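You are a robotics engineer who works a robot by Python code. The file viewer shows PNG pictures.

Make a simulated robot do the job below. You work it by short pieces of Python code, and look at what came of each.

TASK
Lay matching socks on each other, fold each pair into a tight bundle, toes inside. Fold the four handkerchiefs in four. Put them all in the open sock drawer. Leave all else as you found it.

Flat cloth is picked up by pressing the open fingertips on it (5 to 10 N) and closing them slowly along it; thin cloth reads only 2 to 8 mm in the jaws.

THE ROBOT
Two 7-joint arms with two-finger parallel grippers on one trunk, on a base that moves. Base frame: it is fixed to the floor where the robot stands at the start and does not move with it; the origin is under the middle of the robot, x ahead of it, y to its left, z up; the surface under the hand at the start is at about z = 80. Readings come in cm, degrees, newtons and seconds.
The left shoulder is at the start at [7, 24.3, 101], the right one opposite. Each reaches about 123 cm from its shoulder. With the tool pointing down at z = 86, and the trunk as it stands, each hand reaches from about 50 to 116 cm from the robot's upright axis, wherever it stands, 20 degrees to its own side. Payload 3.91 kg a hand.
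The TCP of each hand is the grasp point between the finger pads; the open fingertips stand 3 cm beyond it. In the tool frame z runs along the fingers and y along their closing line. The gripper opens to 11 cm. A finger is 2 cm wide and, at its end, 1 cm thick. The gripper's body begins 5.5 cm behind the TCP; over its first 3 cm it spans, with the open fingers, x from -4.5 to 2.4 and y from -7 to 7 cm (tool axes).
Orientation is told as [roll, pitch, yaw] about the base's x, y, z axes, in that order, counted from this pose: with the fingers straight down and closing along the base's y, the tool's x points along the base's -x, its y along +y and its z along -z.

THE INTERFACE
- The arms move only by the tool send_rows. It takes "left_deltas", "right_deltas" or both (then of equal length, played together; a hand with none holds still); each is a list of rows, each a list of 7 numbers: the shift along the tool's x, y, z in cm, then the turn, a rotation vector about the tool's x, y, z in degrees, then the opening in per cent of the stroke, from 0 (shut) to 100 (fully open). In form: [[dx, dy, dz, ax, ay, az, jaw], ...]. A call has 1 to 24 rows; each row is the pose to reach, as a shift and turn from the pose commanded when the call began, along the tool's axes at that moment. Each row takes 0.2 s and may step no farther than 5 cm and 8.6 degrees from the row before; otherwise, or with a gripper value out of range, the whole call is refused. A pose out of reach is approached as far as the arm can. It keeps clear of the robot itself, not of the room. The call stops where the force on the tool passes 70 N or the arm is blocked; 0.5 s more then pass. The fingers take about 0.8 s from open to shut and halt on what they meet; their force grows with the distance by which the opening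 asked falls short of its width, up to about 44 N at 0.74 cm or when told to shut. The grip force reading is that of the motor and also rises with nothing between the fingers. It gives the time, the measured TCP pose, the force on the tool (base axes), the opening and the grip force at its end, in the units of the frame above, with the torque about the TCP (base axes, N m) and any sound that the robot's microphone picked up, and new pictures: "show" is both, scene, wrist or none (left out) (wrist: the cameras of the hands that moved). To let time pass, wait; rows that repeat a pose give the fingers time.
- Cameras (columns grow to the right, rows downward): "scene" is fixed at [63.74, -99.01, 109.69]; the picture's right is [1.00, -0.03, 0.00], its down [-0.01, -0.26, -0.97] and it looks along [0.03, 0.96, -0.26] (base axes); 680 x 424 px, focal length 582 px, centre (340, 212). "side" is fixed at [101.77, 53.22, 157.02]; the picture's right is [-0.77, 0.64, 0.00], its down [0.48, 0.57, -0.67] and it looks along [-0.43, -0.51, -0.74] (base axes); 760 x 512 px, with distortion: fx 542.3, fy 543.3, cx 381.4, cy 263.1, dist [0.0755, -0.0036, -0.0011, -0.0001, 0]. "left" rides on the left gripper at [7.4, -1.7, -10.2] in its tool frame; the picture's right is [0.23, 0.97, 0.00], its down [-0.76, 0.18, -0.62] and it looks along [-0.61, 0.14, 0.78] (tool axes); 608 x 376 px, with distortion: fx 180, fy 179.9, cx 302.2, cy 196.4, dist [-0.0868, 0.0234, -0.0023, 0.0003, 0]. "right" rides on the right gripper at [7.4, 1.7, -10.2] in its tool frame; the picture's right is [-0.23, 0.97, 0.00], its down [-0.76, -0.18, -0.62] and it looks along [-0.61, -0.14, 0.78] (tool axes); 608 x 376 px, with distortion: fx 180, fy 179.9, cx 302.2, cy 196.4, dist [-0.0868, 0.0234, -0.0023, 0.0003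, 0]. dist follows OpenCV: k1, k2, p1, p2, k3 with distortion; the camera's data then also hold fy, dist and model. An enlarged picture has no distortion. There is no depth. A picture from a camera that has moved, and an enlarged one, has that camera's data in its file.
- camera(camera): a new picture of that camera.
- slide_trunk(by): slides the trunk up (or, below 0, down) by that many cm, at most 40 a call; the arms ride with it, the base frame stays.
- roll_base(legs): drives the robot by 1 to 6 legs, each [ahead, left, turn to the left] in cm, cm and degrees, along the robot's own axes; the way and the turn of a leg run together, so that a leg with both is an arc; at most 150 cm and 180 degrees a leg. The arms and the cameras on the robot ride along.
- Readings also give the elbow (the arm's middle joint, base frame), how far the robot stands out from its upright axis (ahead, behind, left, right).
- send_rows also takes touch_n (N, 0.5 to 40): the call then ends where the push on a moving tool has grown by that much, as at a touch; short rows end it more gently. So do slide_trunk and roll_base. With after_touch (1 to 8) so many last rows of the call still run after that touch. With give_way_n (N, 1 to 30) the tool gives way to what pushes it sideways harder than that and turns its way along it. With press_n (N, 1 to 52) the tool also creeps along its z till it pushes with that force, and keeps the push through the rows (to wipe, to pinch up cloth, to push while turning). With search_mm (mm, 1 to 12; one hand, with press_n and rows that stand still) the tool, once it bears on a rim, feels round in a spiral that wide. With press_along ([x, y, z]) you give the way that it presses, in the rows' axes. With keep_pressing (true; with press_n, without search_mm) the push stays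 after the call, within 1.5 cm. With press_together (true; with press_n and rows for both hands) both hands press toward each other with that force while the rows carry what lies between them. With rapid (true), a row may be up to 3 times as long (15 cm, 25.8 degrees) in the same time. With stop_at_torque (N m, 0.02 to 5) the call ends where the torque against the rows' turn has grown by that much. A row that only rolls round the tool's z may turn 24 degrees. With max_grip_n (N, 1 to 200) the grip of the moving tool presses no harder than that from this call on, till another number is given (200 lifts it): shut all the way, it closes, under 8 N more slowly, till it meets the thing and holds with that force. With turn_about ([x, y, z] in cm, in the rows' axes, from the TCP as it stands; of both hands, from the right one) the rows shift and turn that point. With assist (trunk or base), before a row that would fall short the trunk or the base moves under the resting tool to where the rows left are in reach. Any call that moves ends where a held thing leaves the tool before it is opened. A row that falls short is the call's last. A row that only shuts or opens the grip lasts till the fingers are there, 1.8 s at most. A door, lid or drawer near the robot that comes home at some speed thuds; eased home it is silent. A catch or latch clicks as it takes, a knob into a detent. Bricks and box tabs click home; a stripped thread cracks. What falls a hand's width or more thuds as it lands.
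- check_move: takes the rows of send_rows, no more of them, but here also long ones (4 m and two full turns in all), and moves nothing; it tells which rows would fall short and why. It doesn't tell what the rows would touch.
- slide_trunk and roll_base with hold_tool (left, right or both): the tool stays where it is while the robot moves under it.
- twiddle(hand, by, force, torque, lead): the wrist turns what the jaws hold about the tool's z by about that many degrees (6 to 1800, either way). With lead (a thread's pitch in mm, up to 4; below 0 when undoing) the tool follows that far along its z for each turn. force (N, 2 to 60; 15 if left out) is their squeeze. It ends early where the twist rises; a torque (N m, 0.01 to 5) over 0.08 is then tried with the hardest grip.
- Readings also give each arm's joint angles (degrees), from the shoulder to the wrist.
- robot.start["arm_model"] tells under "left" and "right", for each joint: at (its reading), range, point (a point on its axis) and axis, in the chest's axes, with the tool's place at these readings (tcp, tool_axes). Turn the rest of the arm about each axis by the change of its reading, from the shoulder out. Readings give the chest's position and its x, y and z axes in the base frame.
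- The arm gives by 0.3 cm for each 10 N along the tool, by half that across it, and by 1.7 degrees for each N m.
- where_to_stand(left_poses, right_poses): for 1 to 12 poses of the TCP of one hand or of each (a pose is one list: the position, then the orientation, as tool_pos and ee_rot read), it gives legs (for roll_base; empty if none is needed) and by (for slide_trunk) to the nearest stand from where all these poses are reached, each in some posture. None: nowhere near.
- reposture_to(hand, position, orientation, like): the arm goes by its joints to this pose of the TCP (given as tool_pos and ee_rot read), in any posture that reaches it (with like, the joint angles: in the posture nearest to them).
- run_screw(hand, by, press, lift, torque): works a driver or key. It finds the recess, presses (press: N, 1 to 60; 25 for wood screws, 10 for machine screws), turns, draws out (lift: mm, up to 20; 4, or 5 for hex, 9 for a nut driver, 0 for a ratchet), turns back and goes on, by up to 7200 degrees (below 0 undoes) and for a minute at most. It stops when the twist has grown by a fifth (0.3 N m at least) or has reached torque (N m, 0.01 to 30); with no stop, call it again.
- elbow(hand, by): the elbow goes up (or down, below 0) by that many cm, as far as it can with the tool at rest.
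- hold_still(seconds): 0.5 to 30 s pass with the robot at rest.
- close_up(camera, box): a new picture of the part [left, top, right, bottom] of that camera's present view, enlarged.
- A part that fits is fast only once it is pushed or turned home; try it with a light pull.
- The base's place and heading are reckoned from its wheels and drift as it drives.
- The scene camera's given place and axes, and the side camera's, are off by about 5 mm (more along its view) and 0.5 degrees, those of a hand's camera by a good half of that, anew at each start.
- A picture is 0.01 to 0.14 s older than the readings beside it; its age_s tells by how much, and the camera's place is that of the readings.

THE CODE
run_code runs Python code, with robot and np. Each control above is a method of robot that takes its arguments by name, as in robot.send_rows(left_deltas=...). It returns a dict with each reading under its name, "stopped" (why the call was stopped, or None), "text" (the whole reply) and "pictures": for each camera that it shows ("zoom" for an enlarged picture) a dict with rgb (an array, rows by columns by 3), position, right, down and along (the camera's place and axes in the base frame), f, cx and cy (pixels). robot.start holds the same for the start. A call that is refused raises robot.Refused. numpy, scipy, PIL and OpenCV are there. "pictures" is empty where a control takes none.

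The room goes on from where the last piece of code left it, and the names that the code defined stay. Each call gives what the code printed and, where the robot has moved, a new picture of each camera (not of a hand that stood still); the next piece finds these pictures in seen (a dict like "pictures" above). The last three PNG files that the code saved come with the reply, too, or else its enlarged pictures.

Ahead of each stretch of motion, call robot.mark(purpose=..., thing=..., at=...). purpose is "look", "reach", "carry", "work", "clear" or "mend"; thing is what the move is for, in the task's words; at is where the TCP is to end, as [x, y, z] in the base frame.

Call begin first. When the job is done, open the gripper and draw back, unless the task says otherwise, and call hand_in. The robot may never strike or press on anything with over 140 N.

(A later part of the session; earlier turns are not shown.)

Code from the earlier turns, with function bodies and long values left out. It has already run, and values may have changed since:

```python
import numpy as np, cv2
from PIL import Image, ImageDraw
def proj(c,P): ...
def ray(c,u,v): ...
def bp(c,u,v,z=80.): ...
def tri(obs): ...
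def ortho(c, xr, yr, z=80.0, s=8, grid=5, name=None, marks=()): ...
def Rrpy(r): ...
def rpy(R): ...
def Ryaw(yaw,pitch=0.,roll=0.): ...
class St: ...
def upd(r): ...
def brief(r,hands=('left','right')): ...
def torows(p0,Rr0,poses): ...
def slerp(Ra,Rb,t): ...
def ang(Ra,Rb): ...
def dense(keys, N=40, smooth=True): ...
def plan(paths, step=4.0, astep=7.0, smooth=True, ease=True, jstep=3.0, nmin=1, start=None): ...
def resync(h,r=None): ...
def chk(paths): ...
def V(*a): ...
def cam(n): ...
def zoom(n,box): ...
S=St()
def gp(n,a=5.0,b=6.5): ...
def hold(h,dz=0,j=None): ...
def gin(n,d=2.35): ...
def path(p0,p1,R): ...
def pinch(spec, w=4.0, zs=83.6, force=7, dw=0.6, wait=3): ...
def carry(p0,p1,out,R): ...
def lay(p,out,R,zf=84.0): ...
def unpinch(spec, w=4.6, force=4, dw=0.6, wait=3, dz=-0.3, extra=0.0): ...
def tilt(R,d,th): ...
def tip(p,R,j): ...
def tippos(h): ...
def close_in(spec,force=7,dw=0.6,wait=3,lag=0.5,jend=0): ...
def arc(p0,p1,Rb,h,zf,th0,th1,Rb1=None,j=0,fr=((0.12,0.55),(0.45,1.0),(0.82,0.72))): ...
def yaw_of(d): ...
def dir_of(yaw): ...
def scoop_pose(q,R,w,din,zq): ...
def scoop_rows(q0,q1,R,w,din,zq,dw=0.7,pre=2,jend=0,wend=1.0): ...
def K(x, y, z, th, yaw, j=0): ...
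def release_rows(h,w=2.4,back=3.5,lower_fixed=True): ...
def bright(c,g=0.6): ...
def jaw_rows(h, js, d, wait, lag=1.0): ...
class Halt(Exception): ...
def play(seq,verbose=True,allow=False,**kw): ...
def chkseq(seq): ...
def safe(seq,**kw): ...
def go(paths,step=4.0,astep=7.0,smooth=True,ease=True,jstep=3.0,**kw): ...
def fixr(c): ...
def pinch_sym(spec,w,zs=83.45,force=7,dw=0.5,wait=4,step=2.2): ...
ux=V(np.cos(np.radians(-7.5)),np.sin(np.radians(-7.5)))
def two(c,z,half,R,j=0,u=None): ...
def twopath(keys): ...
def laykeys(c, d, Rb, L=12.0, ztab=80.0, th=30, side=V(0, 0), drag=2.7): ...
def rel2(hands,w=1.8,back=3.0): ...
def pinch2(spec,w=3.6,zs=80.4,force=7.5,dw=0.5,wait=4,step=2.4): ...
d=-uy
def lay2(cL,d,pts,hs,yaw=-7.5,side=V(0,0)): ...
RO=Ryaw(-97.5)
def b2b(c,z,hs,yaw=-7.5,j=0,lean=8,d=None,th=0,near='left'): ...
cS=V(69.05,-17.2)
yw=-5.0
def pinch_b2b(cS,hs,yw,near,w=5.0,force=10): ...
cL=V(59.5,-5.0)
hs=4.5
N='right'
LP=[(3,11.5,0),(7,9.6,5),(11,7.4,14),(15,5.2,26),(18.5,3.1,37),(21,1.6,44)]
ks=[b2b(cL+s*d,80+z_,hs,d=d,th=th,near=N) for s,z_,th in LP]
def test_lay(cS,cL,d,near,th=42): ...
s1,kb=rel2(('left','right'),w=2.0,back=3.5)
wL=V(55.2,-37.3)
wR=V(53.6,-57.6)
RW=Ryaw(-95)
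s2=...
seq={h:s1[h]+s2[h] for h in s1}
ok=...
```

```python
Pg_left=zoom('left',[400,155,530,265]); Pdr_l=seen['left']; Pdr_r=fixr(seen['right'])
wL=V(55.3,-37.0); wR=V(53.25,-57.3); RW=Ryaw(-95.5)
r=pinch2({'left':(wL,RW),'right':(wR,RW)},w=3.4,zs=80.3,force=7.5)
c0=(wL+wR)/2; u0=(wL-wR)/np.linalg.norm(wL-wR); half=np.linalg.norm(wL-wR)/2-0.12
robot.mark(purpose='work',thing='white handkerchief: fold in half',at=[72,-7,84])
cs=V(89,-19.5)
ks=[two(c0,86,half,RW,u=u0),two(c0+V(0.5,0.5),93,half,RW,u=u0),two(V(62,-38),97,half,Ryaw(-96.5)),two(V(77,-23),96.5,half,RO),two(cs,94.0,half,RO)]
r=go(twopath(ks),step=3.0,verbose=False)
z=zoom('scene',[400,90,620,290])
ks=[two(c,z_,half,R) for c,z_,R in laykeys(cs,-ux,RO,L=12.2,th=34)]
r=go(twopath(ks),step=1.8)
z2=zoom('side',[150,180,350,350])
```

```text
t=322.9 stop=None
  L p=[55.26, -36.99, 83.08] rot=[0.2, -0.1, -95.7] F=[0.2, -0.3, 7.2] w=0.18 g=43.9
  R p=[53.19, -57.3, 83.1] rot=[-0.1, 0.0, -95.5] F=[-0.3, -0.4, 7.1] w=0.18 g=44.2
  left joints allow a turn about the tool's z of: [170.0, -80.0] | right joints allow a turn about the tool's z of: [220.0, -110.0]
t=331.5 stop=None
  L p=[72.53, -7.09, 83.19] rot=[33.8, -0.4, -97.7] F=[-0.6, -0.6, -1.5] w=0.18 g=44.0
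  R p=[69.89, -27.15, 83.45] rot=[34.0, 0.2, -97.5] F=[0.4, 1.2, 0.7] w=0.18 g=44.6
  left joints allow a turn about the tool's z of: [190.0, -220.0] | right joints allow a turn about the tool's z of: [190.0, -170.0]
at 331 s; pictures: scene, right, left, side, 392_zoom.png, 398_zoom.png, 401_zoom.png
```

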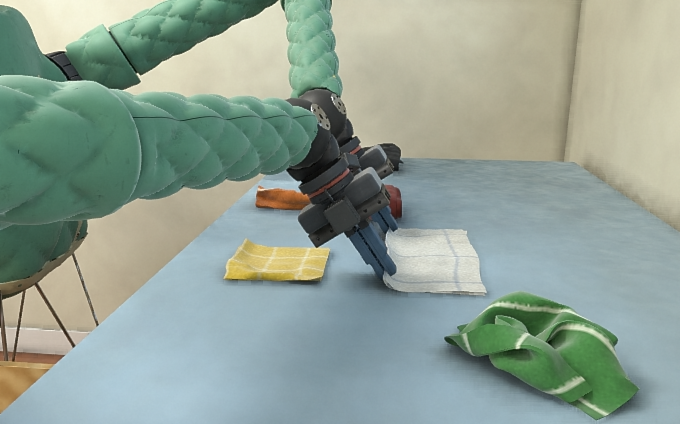

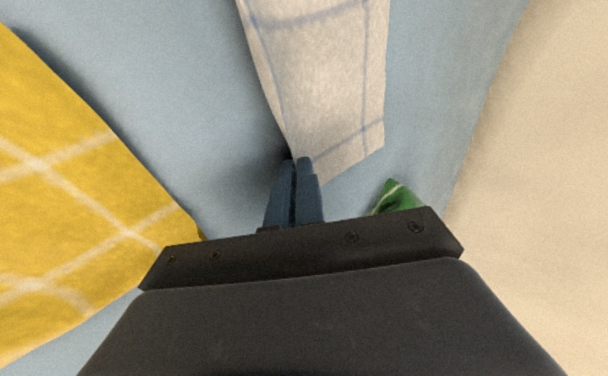

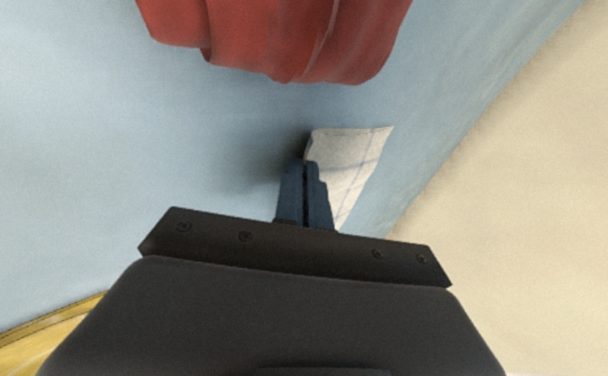

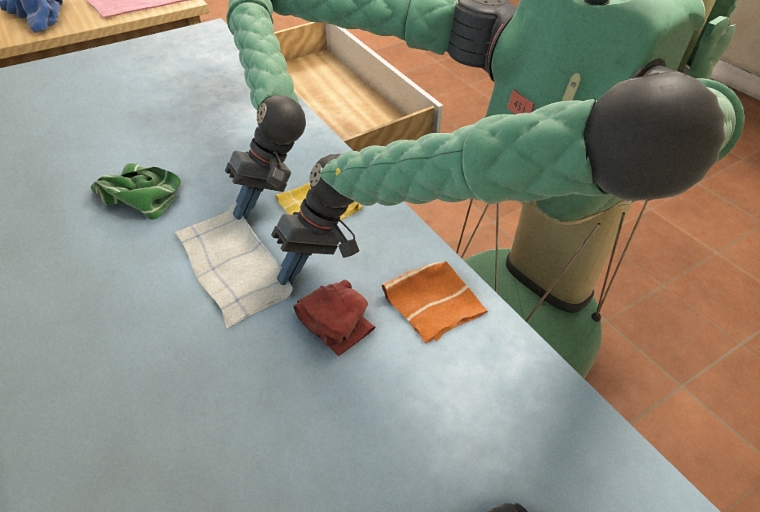

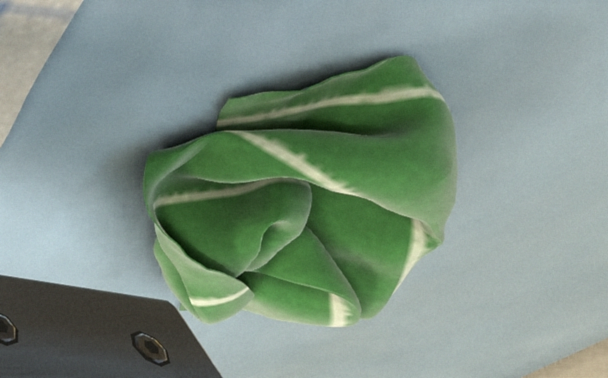

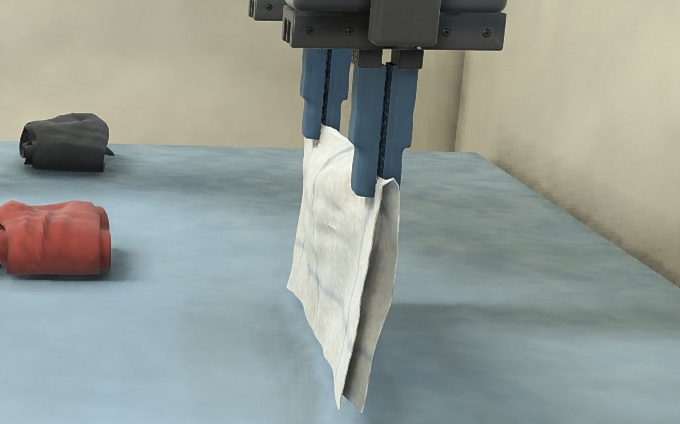

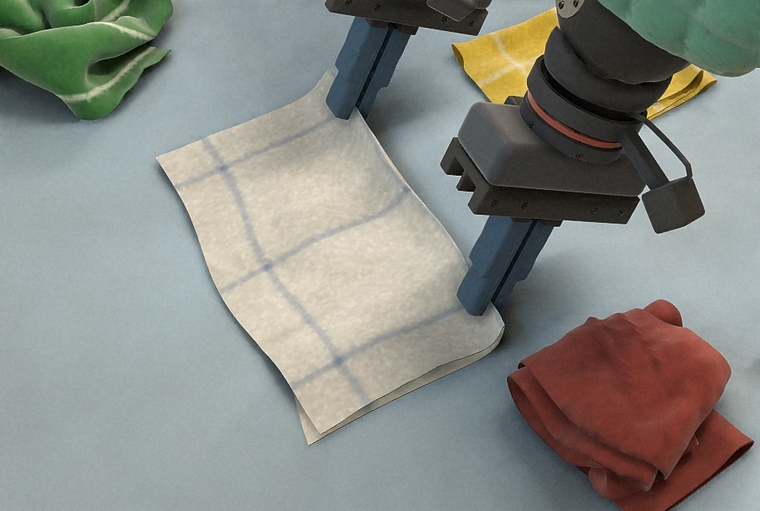

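```python
robot.mark(purpose='clear',thing='white handkerchief',at=[73,-17,90])
s1,kb=rel2(('left','right'))
cS=V(78.2,-18.0); hv=b2b(cS,87,4.9,j=5,near='right')
s2=plan({'right':[kb['right'],(V(68.5,-28,90.5),tilt(Ryaw(-75),ux,14),3),(V(69.5,-24,91),tilt(Ryaw(-25),ux,8),4.3),hv[1]],
         'left':[kb['left'],(V(76,-7,92.5),tilt(Ryaw(-115),ux,10),3),(V(85,-12,92),tilt(Ryaw(-170),-ux,4),4.3),hv[0]]},start={h:s1[h][-1] for h in s1},step=3,astep=8)
r=safe({h:s1[h]+s2[h] for h in s1})
cl=cam('left');cr=fixr(cam('right'))
Image.fromarray(np.hstack([ortho(c,(66,92),(-36,0),z=80.5,s=18,grid=2) for c in (cl,cr)])).save('a.png')
```

```text
t=335.5 stop=None
  L p=[83.47, -18.62, 89.67] rot=[0.2, -8.5, 172.6] F=[-0.1, -0.4, 0.5] w=4.93 g=0.0
  R p=[72.91, -17.3, 89.92] rot=[-0.1, -8.0, -7.7] F=[0.3, 0.9, -0.3] w=4.88 g=0.0
  left joints allow a turn about the tool's z of: [50.0, -320.0] | right joints allow a turn about the tool's z of: [280.0, -60.0]
at 335 s; pictures: scene, right, left, side, a.png
```

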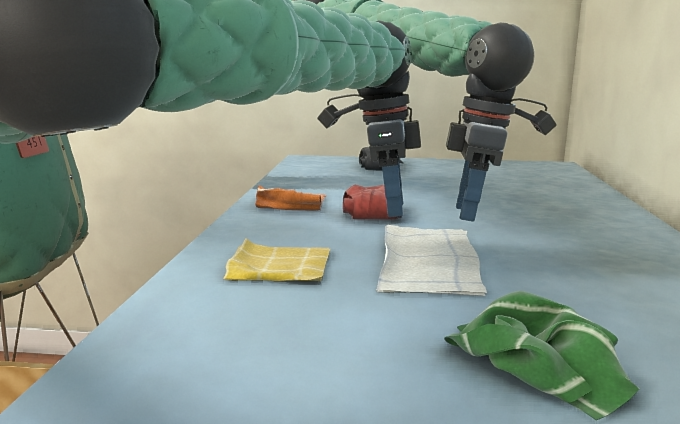

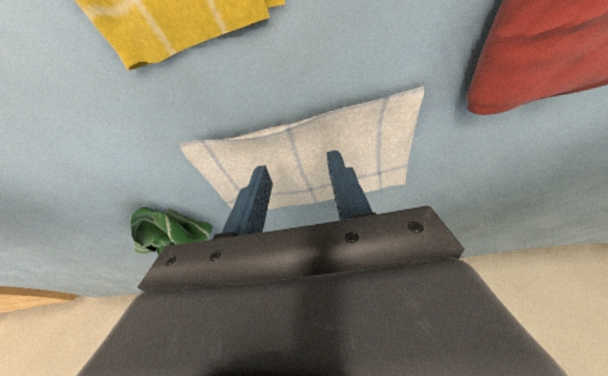

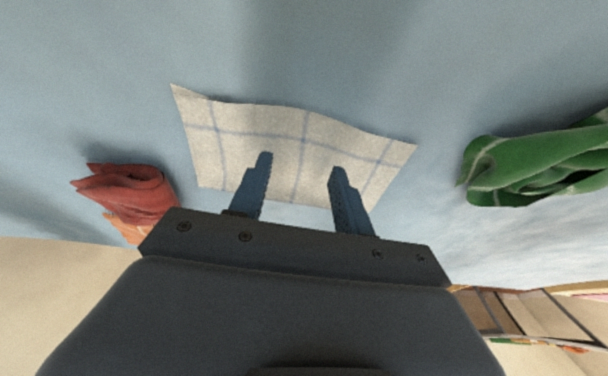

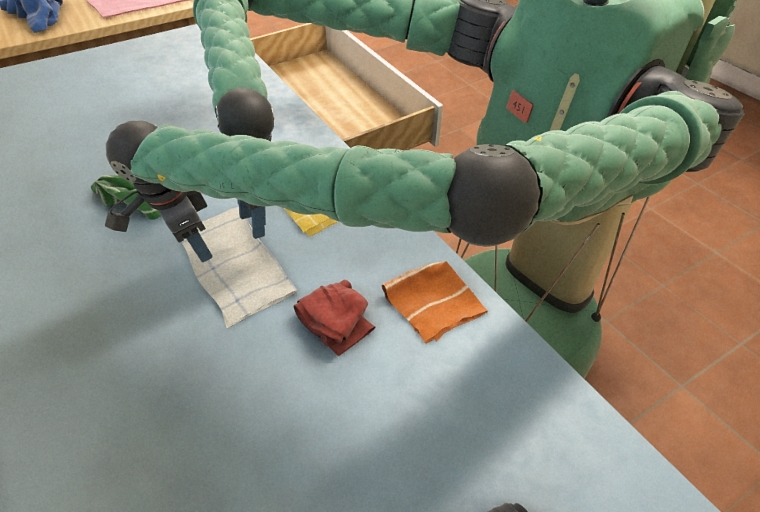

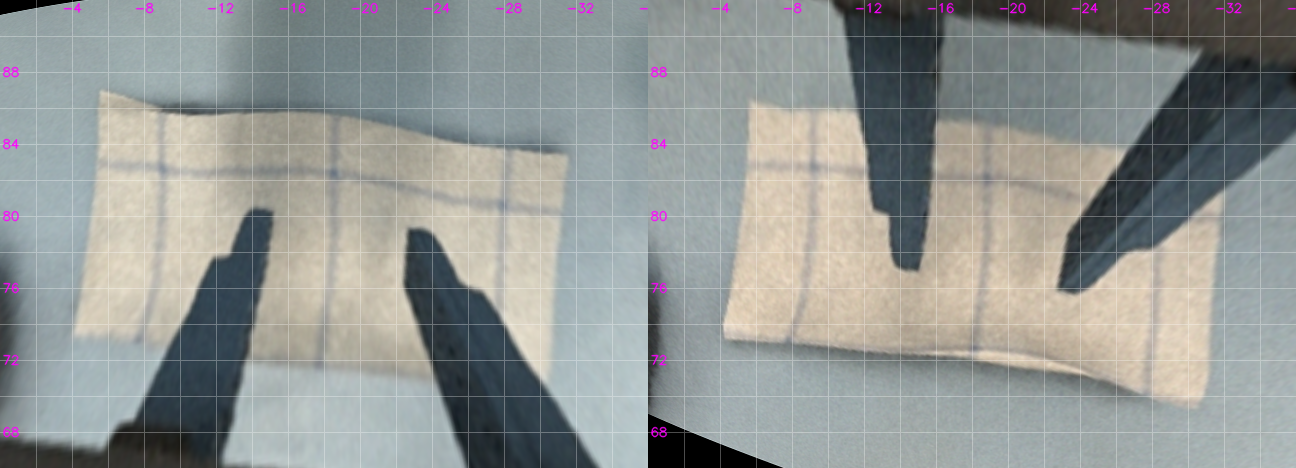

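```python
cS=V(78.8,-17.95); hs=4.6; yw=-5.0; N='right'
robot.mark(purpose='reach',thing='white handkerchief',at=[74.2,-17.5,83.2])
r=pinch_b2b(cS,hs,yw,N)
zl=zoom('left',[130,70,480,250])
if min(r['left_width'],r['right_width'])>0.25:
    robot.mark(purpose='work',thing='white handkerchief: fold in four',at=[68,-27,84])
    cL=V(76,-6.2); hs=4.5
    r=go(twopath([b2b(cS,85,hs,yaw=yw,near=N),b2b(cS+V(-0.2,0.5),91.3,hs,yaw=yw,near=N),b2b(cS+V(-1.5,6),93.5,hs,near=N),b2b(cL,93.2,hs,near=N)]),step=2.4,verbose=False)
    z=zoom('scene',[320,110,520,260])
    LP=[(2.5,11.5,0),(6,9.6,5),(10,7.4,14),(14,5.2,26),(17.2,3.1,36),(19.5,1.6,42)]
    ks=[b2b(cL+s*d,80+z_,hs,d=d,th=th,near=N) for s,z_,th in LP]
    r=go(twopath(ks),step=1.8,astep=5)
    z2=zoom('side',[180,180,340,320])
```

```text
t=346.3 stop=None
  L p=[83.71, -18.29, 83.26] rot=[0.3, -8.1, 175.1] F=[-1.0, 0.1, 9.0] w=0.4 g=6.7
  R p=[73.89, -17.49, 83.24] rot=[0.2, -8.5, -5.2] F=[0.1, -1.1, 12.2] w=0.24 g=43.6
  left joints allow a turn about the tool's z of: [50.0, -310.0] | right joints allow a turn about the tool's z of: [280.0, -60.0]
at 346 s; pictures: scene, right, left, side, 411_zoom.png
```

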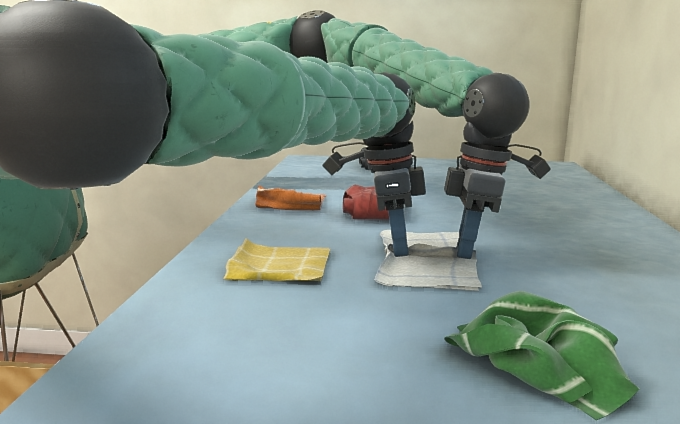

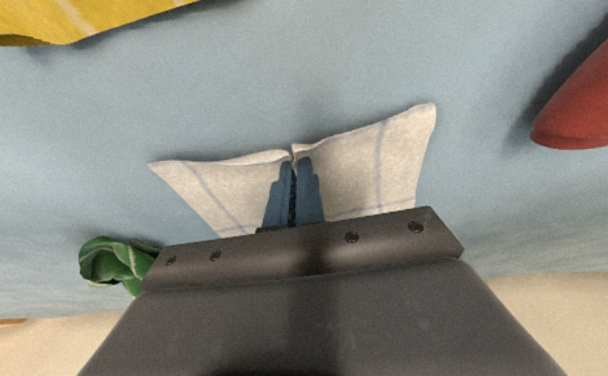

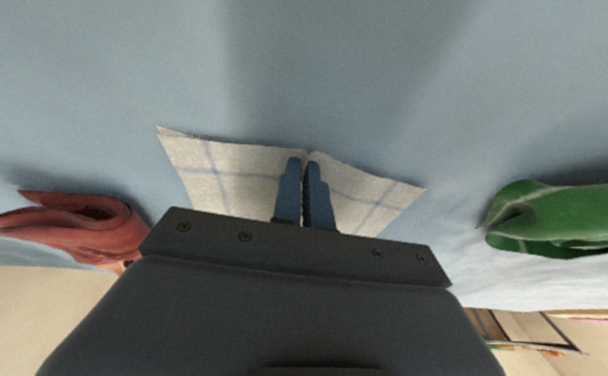

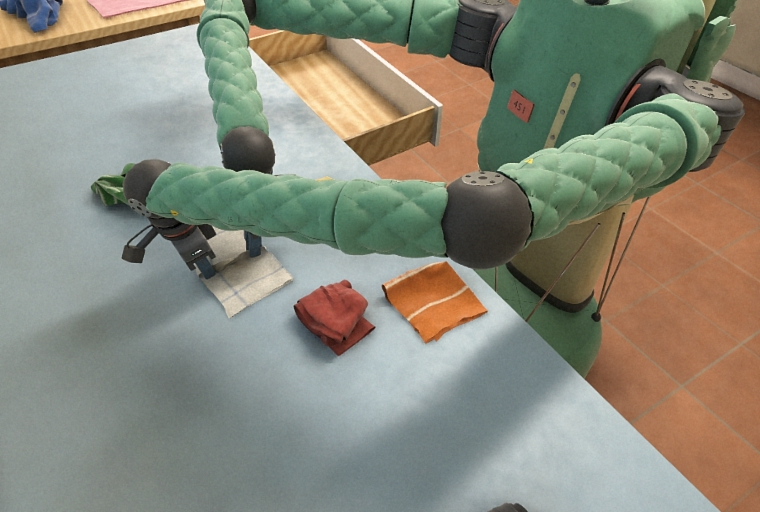

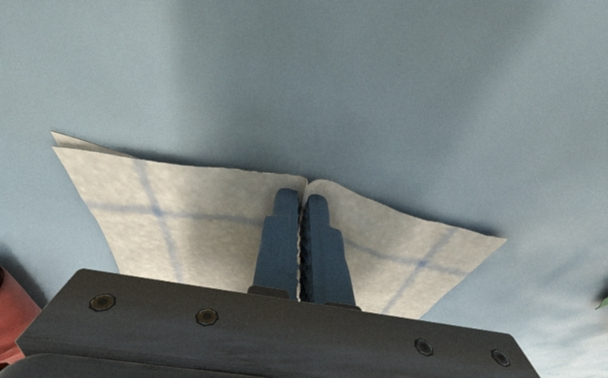

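```python
robot.mark(purpose='work',thing='white handkerchief: fold in four',at=[68,-27,84])
cL=V(76,-6.2); hs=4.5
r=go(twopath([b2b(cS,85,hs,yaw=yw,near=N),b2b(cS+V(-0.2,0.5),91.3,hs,yaw=yw,near=N),b2b(cS+V(-1.5,6),93.5,hs,near=N),b2b(cL,93.2,hs,near=N)]),step=2.4,verbose=False)
z=zoom('scene',[320,110,520,260])
LP=[(2.5,11.5,0),(6,9.6,5),(10,7.4,14),(14,5.2,26),(17.2,3.1,36),(19.5,1.6,42)]
ks=[b2b(cL+s*d,80+z_,hs,d=d,th=th,near=N) for s,z_,th in LP]
r=go(twopath(ks),step=1.8,astep=5)
z2=zoom('side',[180,180,340,320]); zr=zoom('right',[200,40,450,220])
```

```text
t=353.0 stop=None
  L p=[78.03, -28.21, 83.63] rot=[-42.5, -6.2, 177.7] F=[0.6, 0.2, -0.2] w=0.2 g=43.9
  R p=[68.35, -26.88, 83.69] rot=[41.9, -5.4, -12.5] F=[0.8, 1.5, 0.0] w=0.24 g=43.9
  left joints allow a turn about the tool's z of: [50.0, -30.0] | right joints allow a turn about the tool's z of: [80.0, -40.0]
at 353 s; pictures: scene, right, left, side, 415_zoom.png, 418_zoom.png, 419_zoom.png
```

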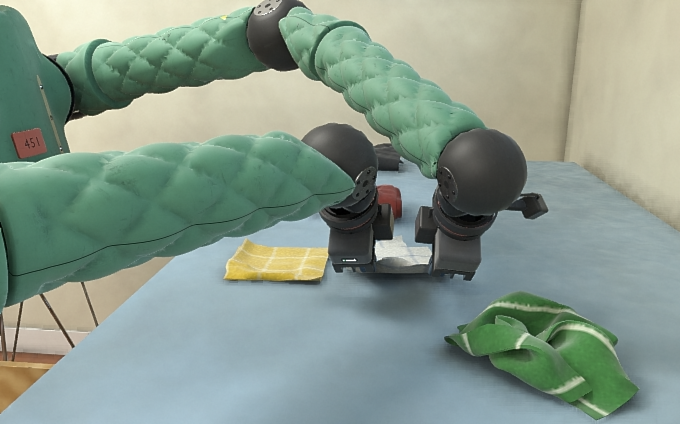

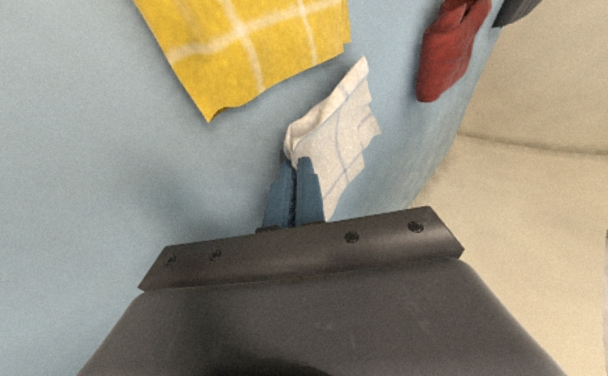

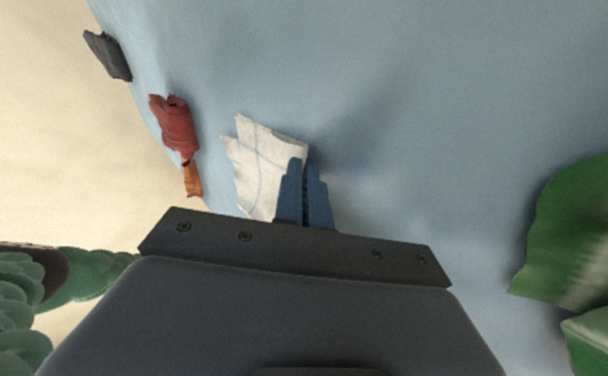

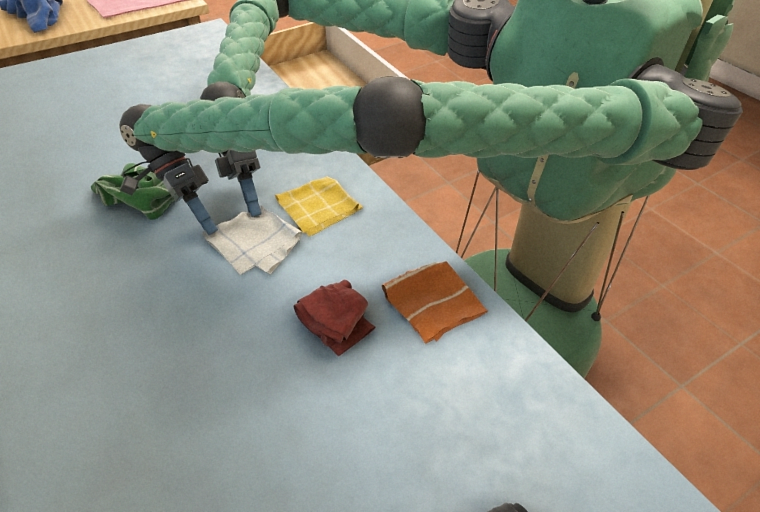

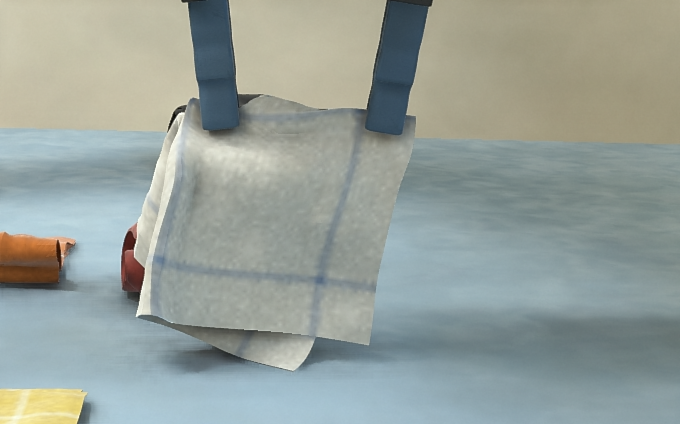

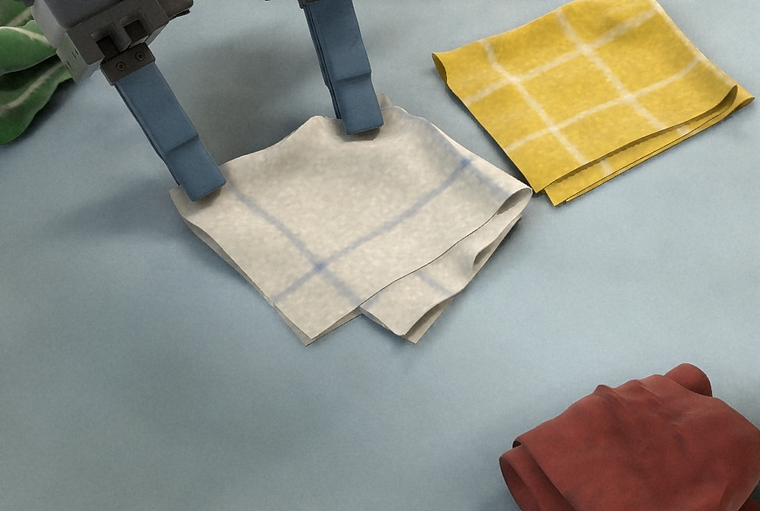

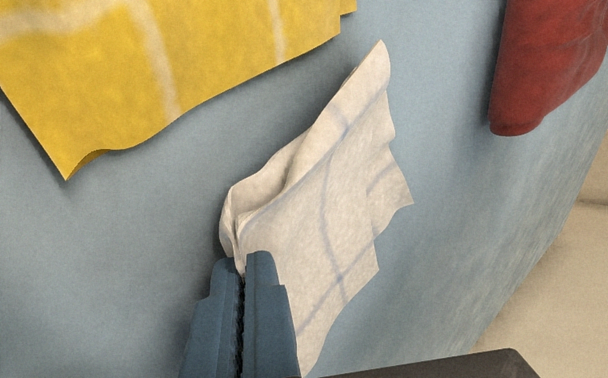

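```python
robot.mark(purpose='mend',thing='white handkerchief: square the inner corners',at=[75,-10,87])
s1,kb=rel2(('left',),w=2.0,back=2.5)
RC=tilt(Ryaw(172.5),d,15)
s2=plan({'left':[kb['left'],tip(V(79.5,-24,87.5),tilt(Ryaw(174),-d,20),1.5),tip(V(77,-14,87.5),tilt(Ryaw(173),d,5),0),tip(V(74.5,-10.5,86),RC,0)]},start={'left':s1['left'][-1]},step=3,astep=8)
r=safe({'left':s1['left']+s2['left']})
zl=zoom('left',[230,60,470,230]); z2=zoom('side',[180,190,320,310])
Image.fromarray(np.hstack([ortho(c,(62,86),(-32,-6),z=80.5,s=24,grid=2) for c in (zl,z2)])).save('a.png')
```

```text
t=356.1 stop=None
  L p=[74.58, -9.78, 88.8] rot=[14.6, -0.2, 172.6] F=[-0.9, -0.6, 0.5] w=0.0 g=34.2
  left joints allow a turn about the tool's z of: [50.0, -320.0]
at 356 s; pictures: scene, left, side, a.png
```

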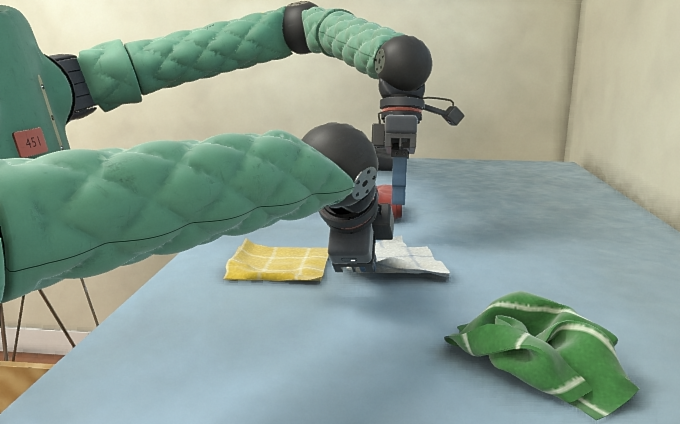

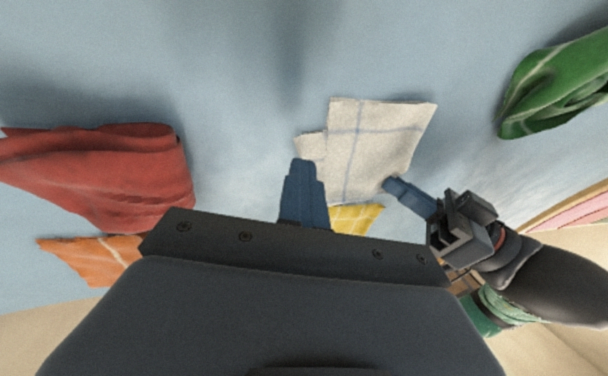

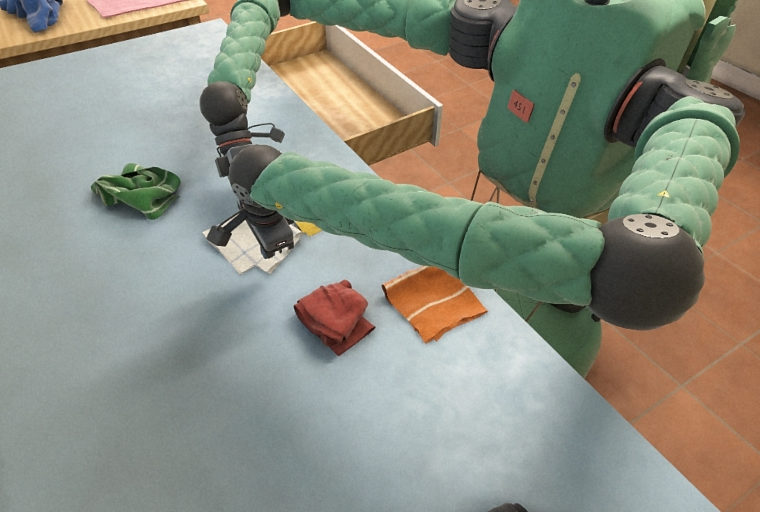

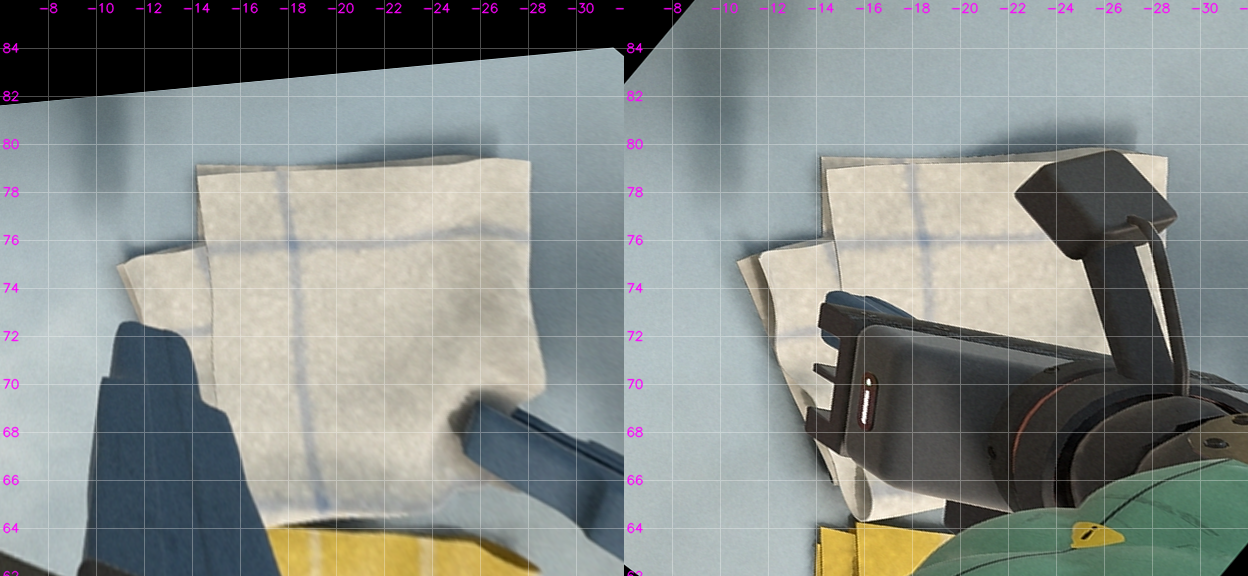

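```python
import inspect
for h in ('left','right'):
    print(h, np.round(S.p[h],2), np.round(tippos(h),2), S.w[h], S.cj[h])
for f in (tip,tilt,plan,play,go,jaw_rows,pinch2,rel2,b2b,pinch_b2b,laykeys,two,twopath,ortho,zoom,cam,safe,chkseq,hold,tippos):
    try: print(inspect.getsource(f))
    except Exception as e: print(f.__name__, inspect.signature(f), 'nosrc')
```

```text
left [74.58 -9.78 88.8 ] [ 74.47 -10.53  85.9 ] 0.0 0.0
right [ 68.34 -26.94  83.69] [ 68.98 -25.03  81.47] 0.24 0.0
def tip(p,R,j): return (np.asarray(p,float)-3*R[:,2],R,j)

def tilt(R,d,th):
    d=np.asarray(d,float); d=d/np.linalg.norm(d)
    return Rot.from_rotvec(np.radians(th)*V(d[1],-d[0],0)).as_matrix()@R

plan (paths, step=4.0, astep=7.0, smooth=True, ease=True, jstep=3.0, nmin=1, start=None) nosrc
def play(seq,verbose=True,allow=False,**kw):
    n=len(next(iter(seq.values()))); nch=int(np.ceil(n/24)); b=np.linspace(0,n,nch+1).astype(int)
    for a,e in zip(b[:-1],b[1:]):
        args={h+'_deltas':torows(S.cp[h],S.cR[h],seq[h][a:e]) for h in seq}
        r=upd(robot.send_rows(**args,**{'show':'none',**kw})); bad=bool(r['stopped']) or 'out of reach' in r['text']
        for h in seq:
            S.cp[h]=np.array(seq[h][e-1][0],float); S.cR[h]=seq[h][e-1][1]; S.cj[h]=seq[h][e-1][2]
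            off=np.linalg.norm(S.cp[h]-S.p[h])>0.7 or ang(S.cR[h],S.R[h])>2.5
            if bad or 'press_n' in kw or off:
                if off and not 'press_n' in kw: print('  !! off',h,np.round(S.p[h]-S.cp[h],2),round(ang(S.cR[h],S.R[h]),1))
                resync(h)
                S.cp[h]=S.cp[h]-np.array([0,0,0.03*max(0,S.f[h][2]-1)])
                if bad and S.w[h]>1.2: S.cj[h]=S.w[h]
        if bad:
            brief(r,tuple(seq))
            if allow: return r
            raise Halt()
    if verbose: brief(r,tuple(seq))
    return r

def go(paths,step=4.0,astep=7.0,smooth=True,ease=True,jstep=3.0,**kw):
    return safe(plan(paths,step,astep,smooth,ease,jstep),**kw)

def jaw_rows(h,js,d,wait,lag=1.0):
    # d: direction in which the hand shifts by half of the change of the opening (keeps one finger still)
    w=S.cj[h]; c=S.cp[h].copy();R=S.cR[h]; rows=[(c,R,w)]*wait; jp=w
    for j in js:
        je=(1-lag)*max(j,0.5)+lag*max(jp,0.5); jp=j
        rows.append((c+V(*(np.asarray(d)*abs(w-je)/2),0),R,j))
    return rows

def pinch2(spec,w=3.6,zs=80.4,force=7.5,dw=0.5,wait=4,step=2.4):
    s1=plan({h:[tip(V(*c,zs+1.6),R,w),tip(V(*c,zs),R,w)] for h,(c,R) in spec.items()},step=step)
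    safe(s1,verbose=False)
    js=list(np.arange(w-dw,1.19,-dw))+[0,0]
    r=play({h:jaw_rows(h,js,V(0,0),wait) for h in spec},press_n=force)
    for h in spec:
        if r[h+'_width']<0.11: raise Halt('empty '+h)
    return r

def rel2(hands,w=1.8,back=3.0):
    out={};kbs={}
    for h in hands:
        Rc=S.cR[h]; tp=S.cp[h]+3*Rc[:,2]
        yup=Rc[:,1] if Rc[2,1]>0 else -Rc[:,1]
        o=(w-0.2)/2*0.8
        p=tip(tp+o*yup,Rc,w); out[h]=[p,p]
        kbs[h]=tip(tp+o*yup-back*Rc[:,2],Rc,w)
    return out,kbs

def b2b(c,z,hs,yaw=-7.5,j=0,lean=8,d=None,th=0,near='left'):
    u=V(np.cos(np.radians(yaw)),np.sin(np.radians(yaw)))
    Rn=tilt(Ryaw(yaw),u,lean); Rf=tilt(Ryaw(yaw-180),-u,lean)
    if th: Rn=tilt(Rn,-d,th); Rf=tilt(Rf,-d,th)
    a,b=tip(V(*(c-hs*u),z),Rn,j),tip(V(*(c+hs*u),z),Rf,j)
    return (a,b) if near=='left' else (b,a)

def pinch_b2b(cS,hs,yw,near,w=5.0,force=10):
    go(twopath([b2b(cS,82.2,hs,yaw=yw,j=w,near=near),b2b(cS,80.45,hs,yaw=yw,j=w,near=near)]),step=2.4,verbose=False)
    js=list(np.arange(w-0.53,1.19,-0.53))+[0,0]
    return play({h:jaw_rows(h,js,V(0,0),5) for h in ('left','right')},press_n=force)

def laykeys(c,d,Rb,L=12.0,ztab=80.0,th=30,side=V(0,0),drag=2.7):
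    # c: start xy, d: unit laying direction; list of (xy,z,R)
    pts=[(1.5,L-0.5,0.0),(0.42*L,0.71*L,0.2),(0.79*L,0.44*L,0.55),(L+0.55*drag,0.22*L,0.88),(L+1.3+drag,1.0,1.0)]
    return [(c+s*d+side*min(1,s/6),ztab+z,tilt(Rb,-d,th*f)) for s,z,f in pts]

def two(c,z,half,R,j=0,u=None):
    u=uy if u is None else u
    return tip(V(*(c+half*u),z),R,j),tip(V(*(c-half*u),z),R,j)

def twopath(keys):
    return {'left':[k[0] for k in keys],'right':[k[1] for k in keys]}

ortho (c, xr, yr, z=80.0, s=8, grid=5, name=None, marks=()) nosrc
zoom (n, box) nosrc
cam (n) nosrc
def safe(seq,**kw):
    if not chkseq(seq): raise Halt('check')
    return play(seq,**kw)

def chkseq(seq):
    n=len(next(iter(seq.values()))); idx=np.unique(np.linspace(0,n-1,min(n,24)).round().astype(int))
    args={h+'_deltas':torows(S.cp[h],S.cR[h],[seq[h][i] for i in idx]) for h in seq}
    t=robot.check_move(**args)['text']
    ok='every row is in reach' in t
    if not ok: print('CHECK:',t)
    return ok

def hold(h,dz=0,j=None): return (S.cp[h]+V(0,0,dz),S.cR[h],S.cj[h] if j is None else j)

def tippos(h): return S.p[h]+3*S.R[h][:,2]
at 356 s; pictures: none, as the robot has not moved
```

```python
from PIL import Image
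cs=cam('side'); cl=cam('left'); csn=cam('scene'); cr=cam('right')
Image.fromarray(cs['rgb']).save('a_side.png'); Image.fromarray(cl['rgb']).save('a_left.png')
print(proj(cs,V(72,-20,80)))
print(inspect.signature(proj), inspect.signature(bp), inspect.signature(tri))
Image.fromarray(csn['rgb']).save('a_scene.png')
```

```text
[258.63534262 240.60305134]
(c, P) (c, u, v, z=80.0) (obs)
at 356 s; pictures: a_side.png, a_left.png, a_scene.png
```

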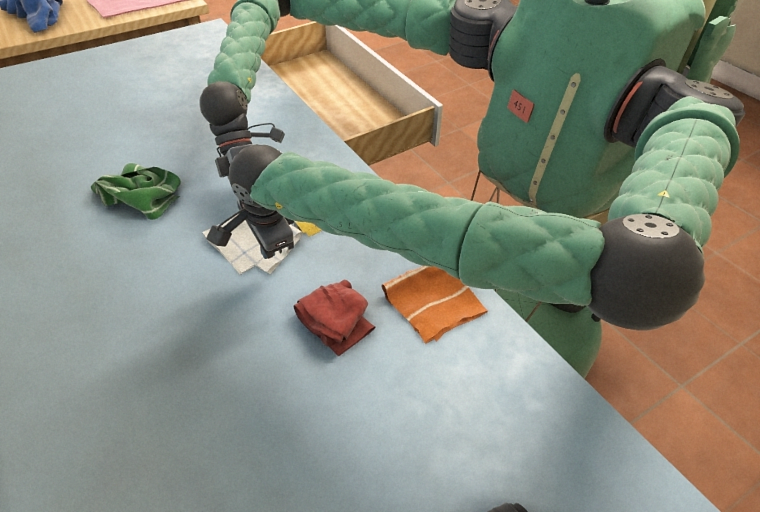

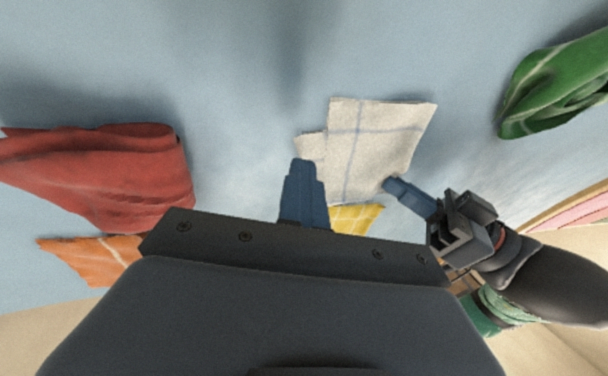

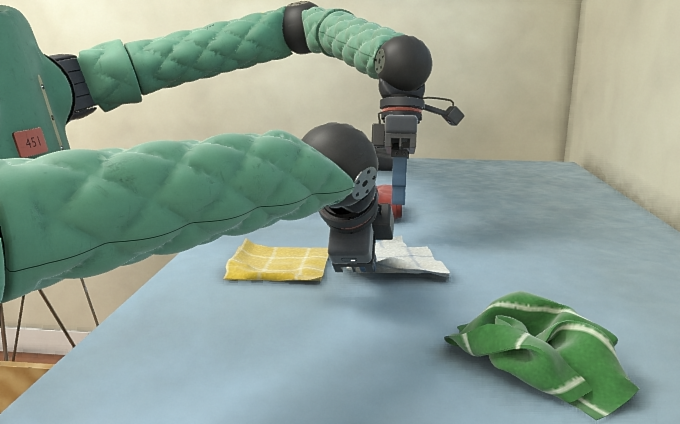

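```python
zl=zoom('left',[260,70,460,230]); zs=zoom('side',[190,200,330,290])
Image.fromarray(zl['rgb']).save('a1.png'); Image.fromarray(zs['rgb']).save('a2.png')
o=ortho(cl,(58,86),(-34,-4),z=80.4,s=24,grid=2,name='a3.png')
```

```text
at 356 s; pictures: a1.png, a2.png, a3.png
```

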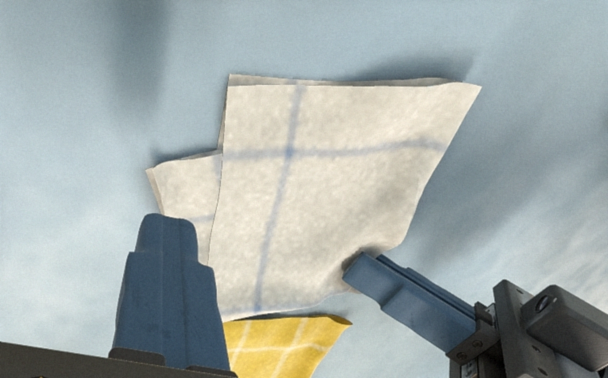

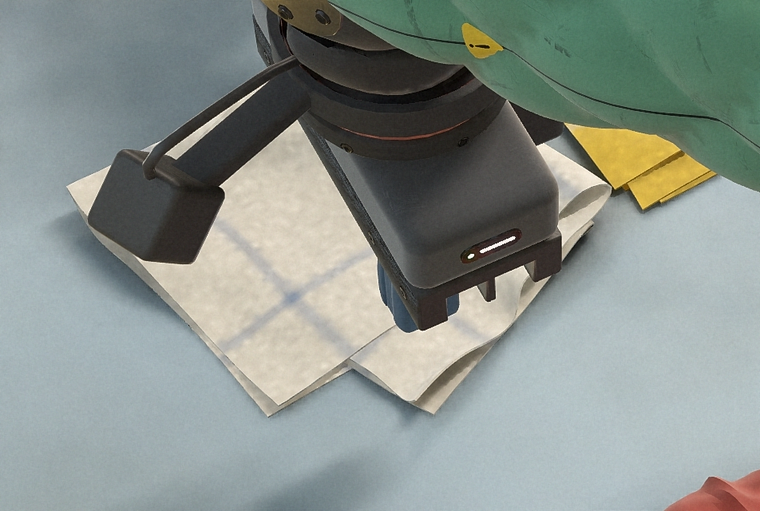

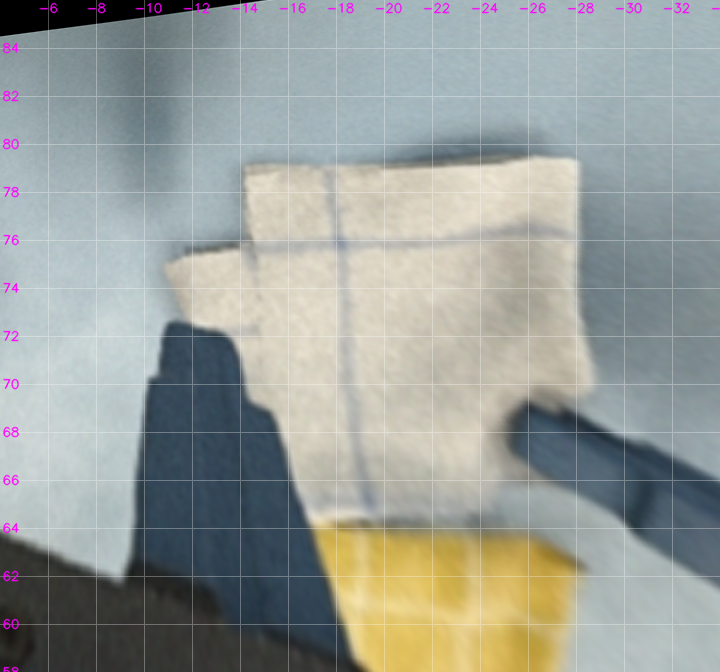

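```python
robot.mark(purpose='mend',thing='white handkerchief',at=[78.3,-13.6,83.4])
a=V(74.1,-12.7); b=V(78.2,-14.5)
go({'left':[tip(V(*a,82.0),RC,0),tip(V(*a,80.6),RC,0)]},step=2.2)
rows=[tip(V(*a,80.6),RC,0)]*3+[tip(V(*(a+(b-a)*V(f,f**1.3)),80.6),RC,0) for f in np.linspace(0.1,1,9)]
r=play({'left':rows},press_n=4)
print(tippos('left'))
t0=tippos('left')
go({'left':[tip(t0+V(0,0.8,1.8),RC,0),tip(t0+V(-1,3,6.5),RC,0)]},step=2.5)
cl=cam('left')
zl=zoom('left',[240,70,480,250]); zs=zoom('side',[180,200,330,300])
Image.fromarray(zl['rgb']).save('a1.png'); Image.fromarray(zs['rgb']).save('a2.png')
o=ortho(cl,(58,86),(-34,-4),z=80.4,s=24,grid=2,name='a3.png')
```

```text
t=357.3 stop=None
  L p=[74.17, -11.9, 83.4] rot=[15.0, -0.3, 172.6] F=[-0.7, -0.7, 0.5] w=0.0 g=34.4
  left joints allow a turn about the tool's z of: [60.0, -320.0]
t=360.1 stop=None
  L p=[78.24, -13.75, 83.27] rot=[15.0, -0.3, 172.5] F=[-1.3, -0.5, 2.4] w=0.0 g=34.1
  left joints allow a turn about the tool's z of: [50.0, -320.0]
[ 78.12360915 -14.51783401  80.37226224]
t=361.3 stop=None
  L p=[77.25, -10.82, 89.73] rot=[14.9, 0.2, 172.5] F=[-0.5, -0.6, 0.2] w=0.0 g=34.0
  left joints allow a turn about the tool's z of: [50.0, -320.0]
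at 361 s; pictures: scene, left, side, a1.png, a2.png, a3.png
```

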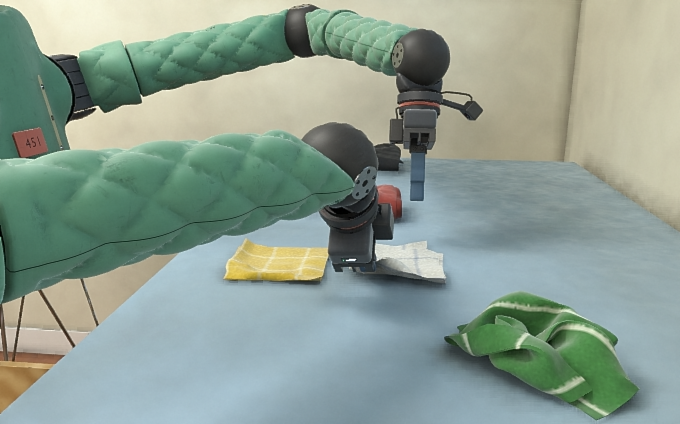

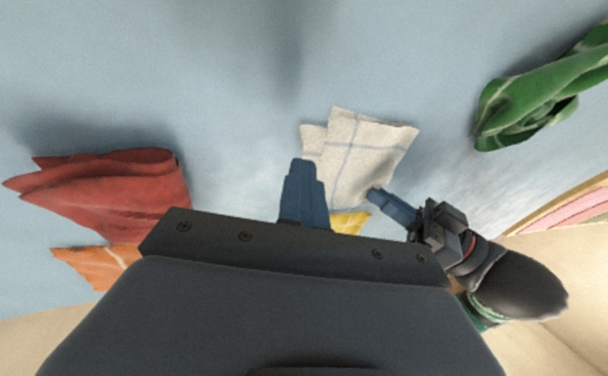

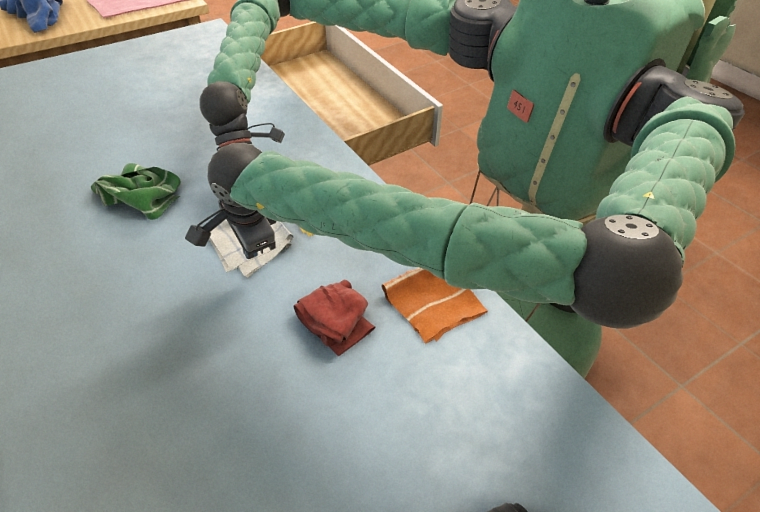

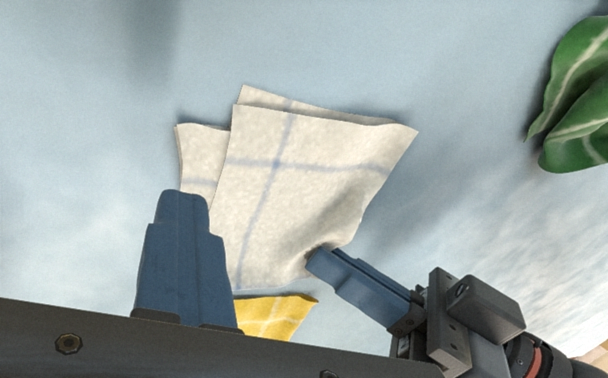

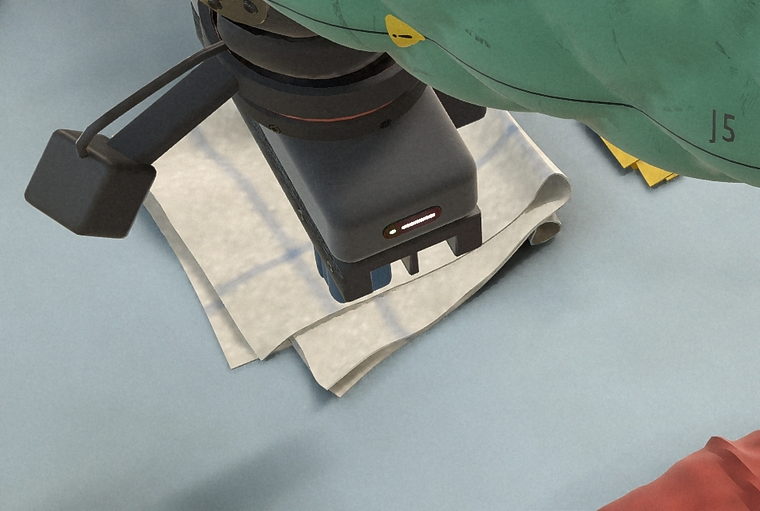

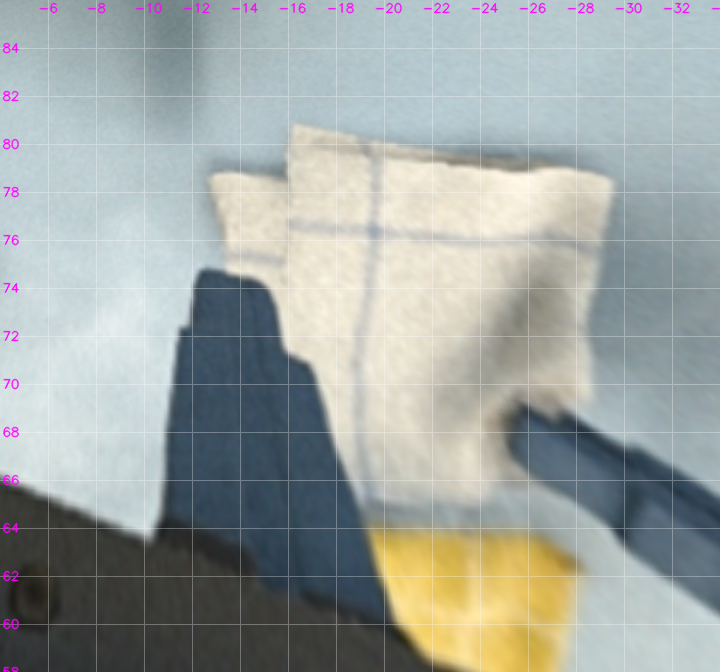

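```python
Zg1=zoom('scene',[435,280,655,424]); Zg2=zoom('side',[80,150,195,228])
Image.fromarray(Zg1['rgb']).resize((Zg1['rgb'].shape[1]*3//2,Zg1['rgb'].shape[0]*3//2),Image.LANCZOS).save('a1.png'); Image.fromarray(Zg2['rgb']).resize((Zg2['rgb'].shape[1]*3//2,Zg2['rgb'].shape[0]*3//2),Image.LANCZOS).save('a2.png')
Zg3=zoom('left',[460,20,608,165]); Image.fromarray(Zg3['rgb']).resize((Zg3['rgb'].shape[1]*2,Zg3['rgb'].shape[0]*2),Image.LANCZOS).save('a3.png')
print(Zg1['rgb'].shape,Zg2['rgb'].shape,Zg3['rgb'].shape)
```

```text
(424, 680, 3) (511, 760, 3) (378, 608, 3)
at 361 s; pictures: a1.png, a2.png, a3.png
```

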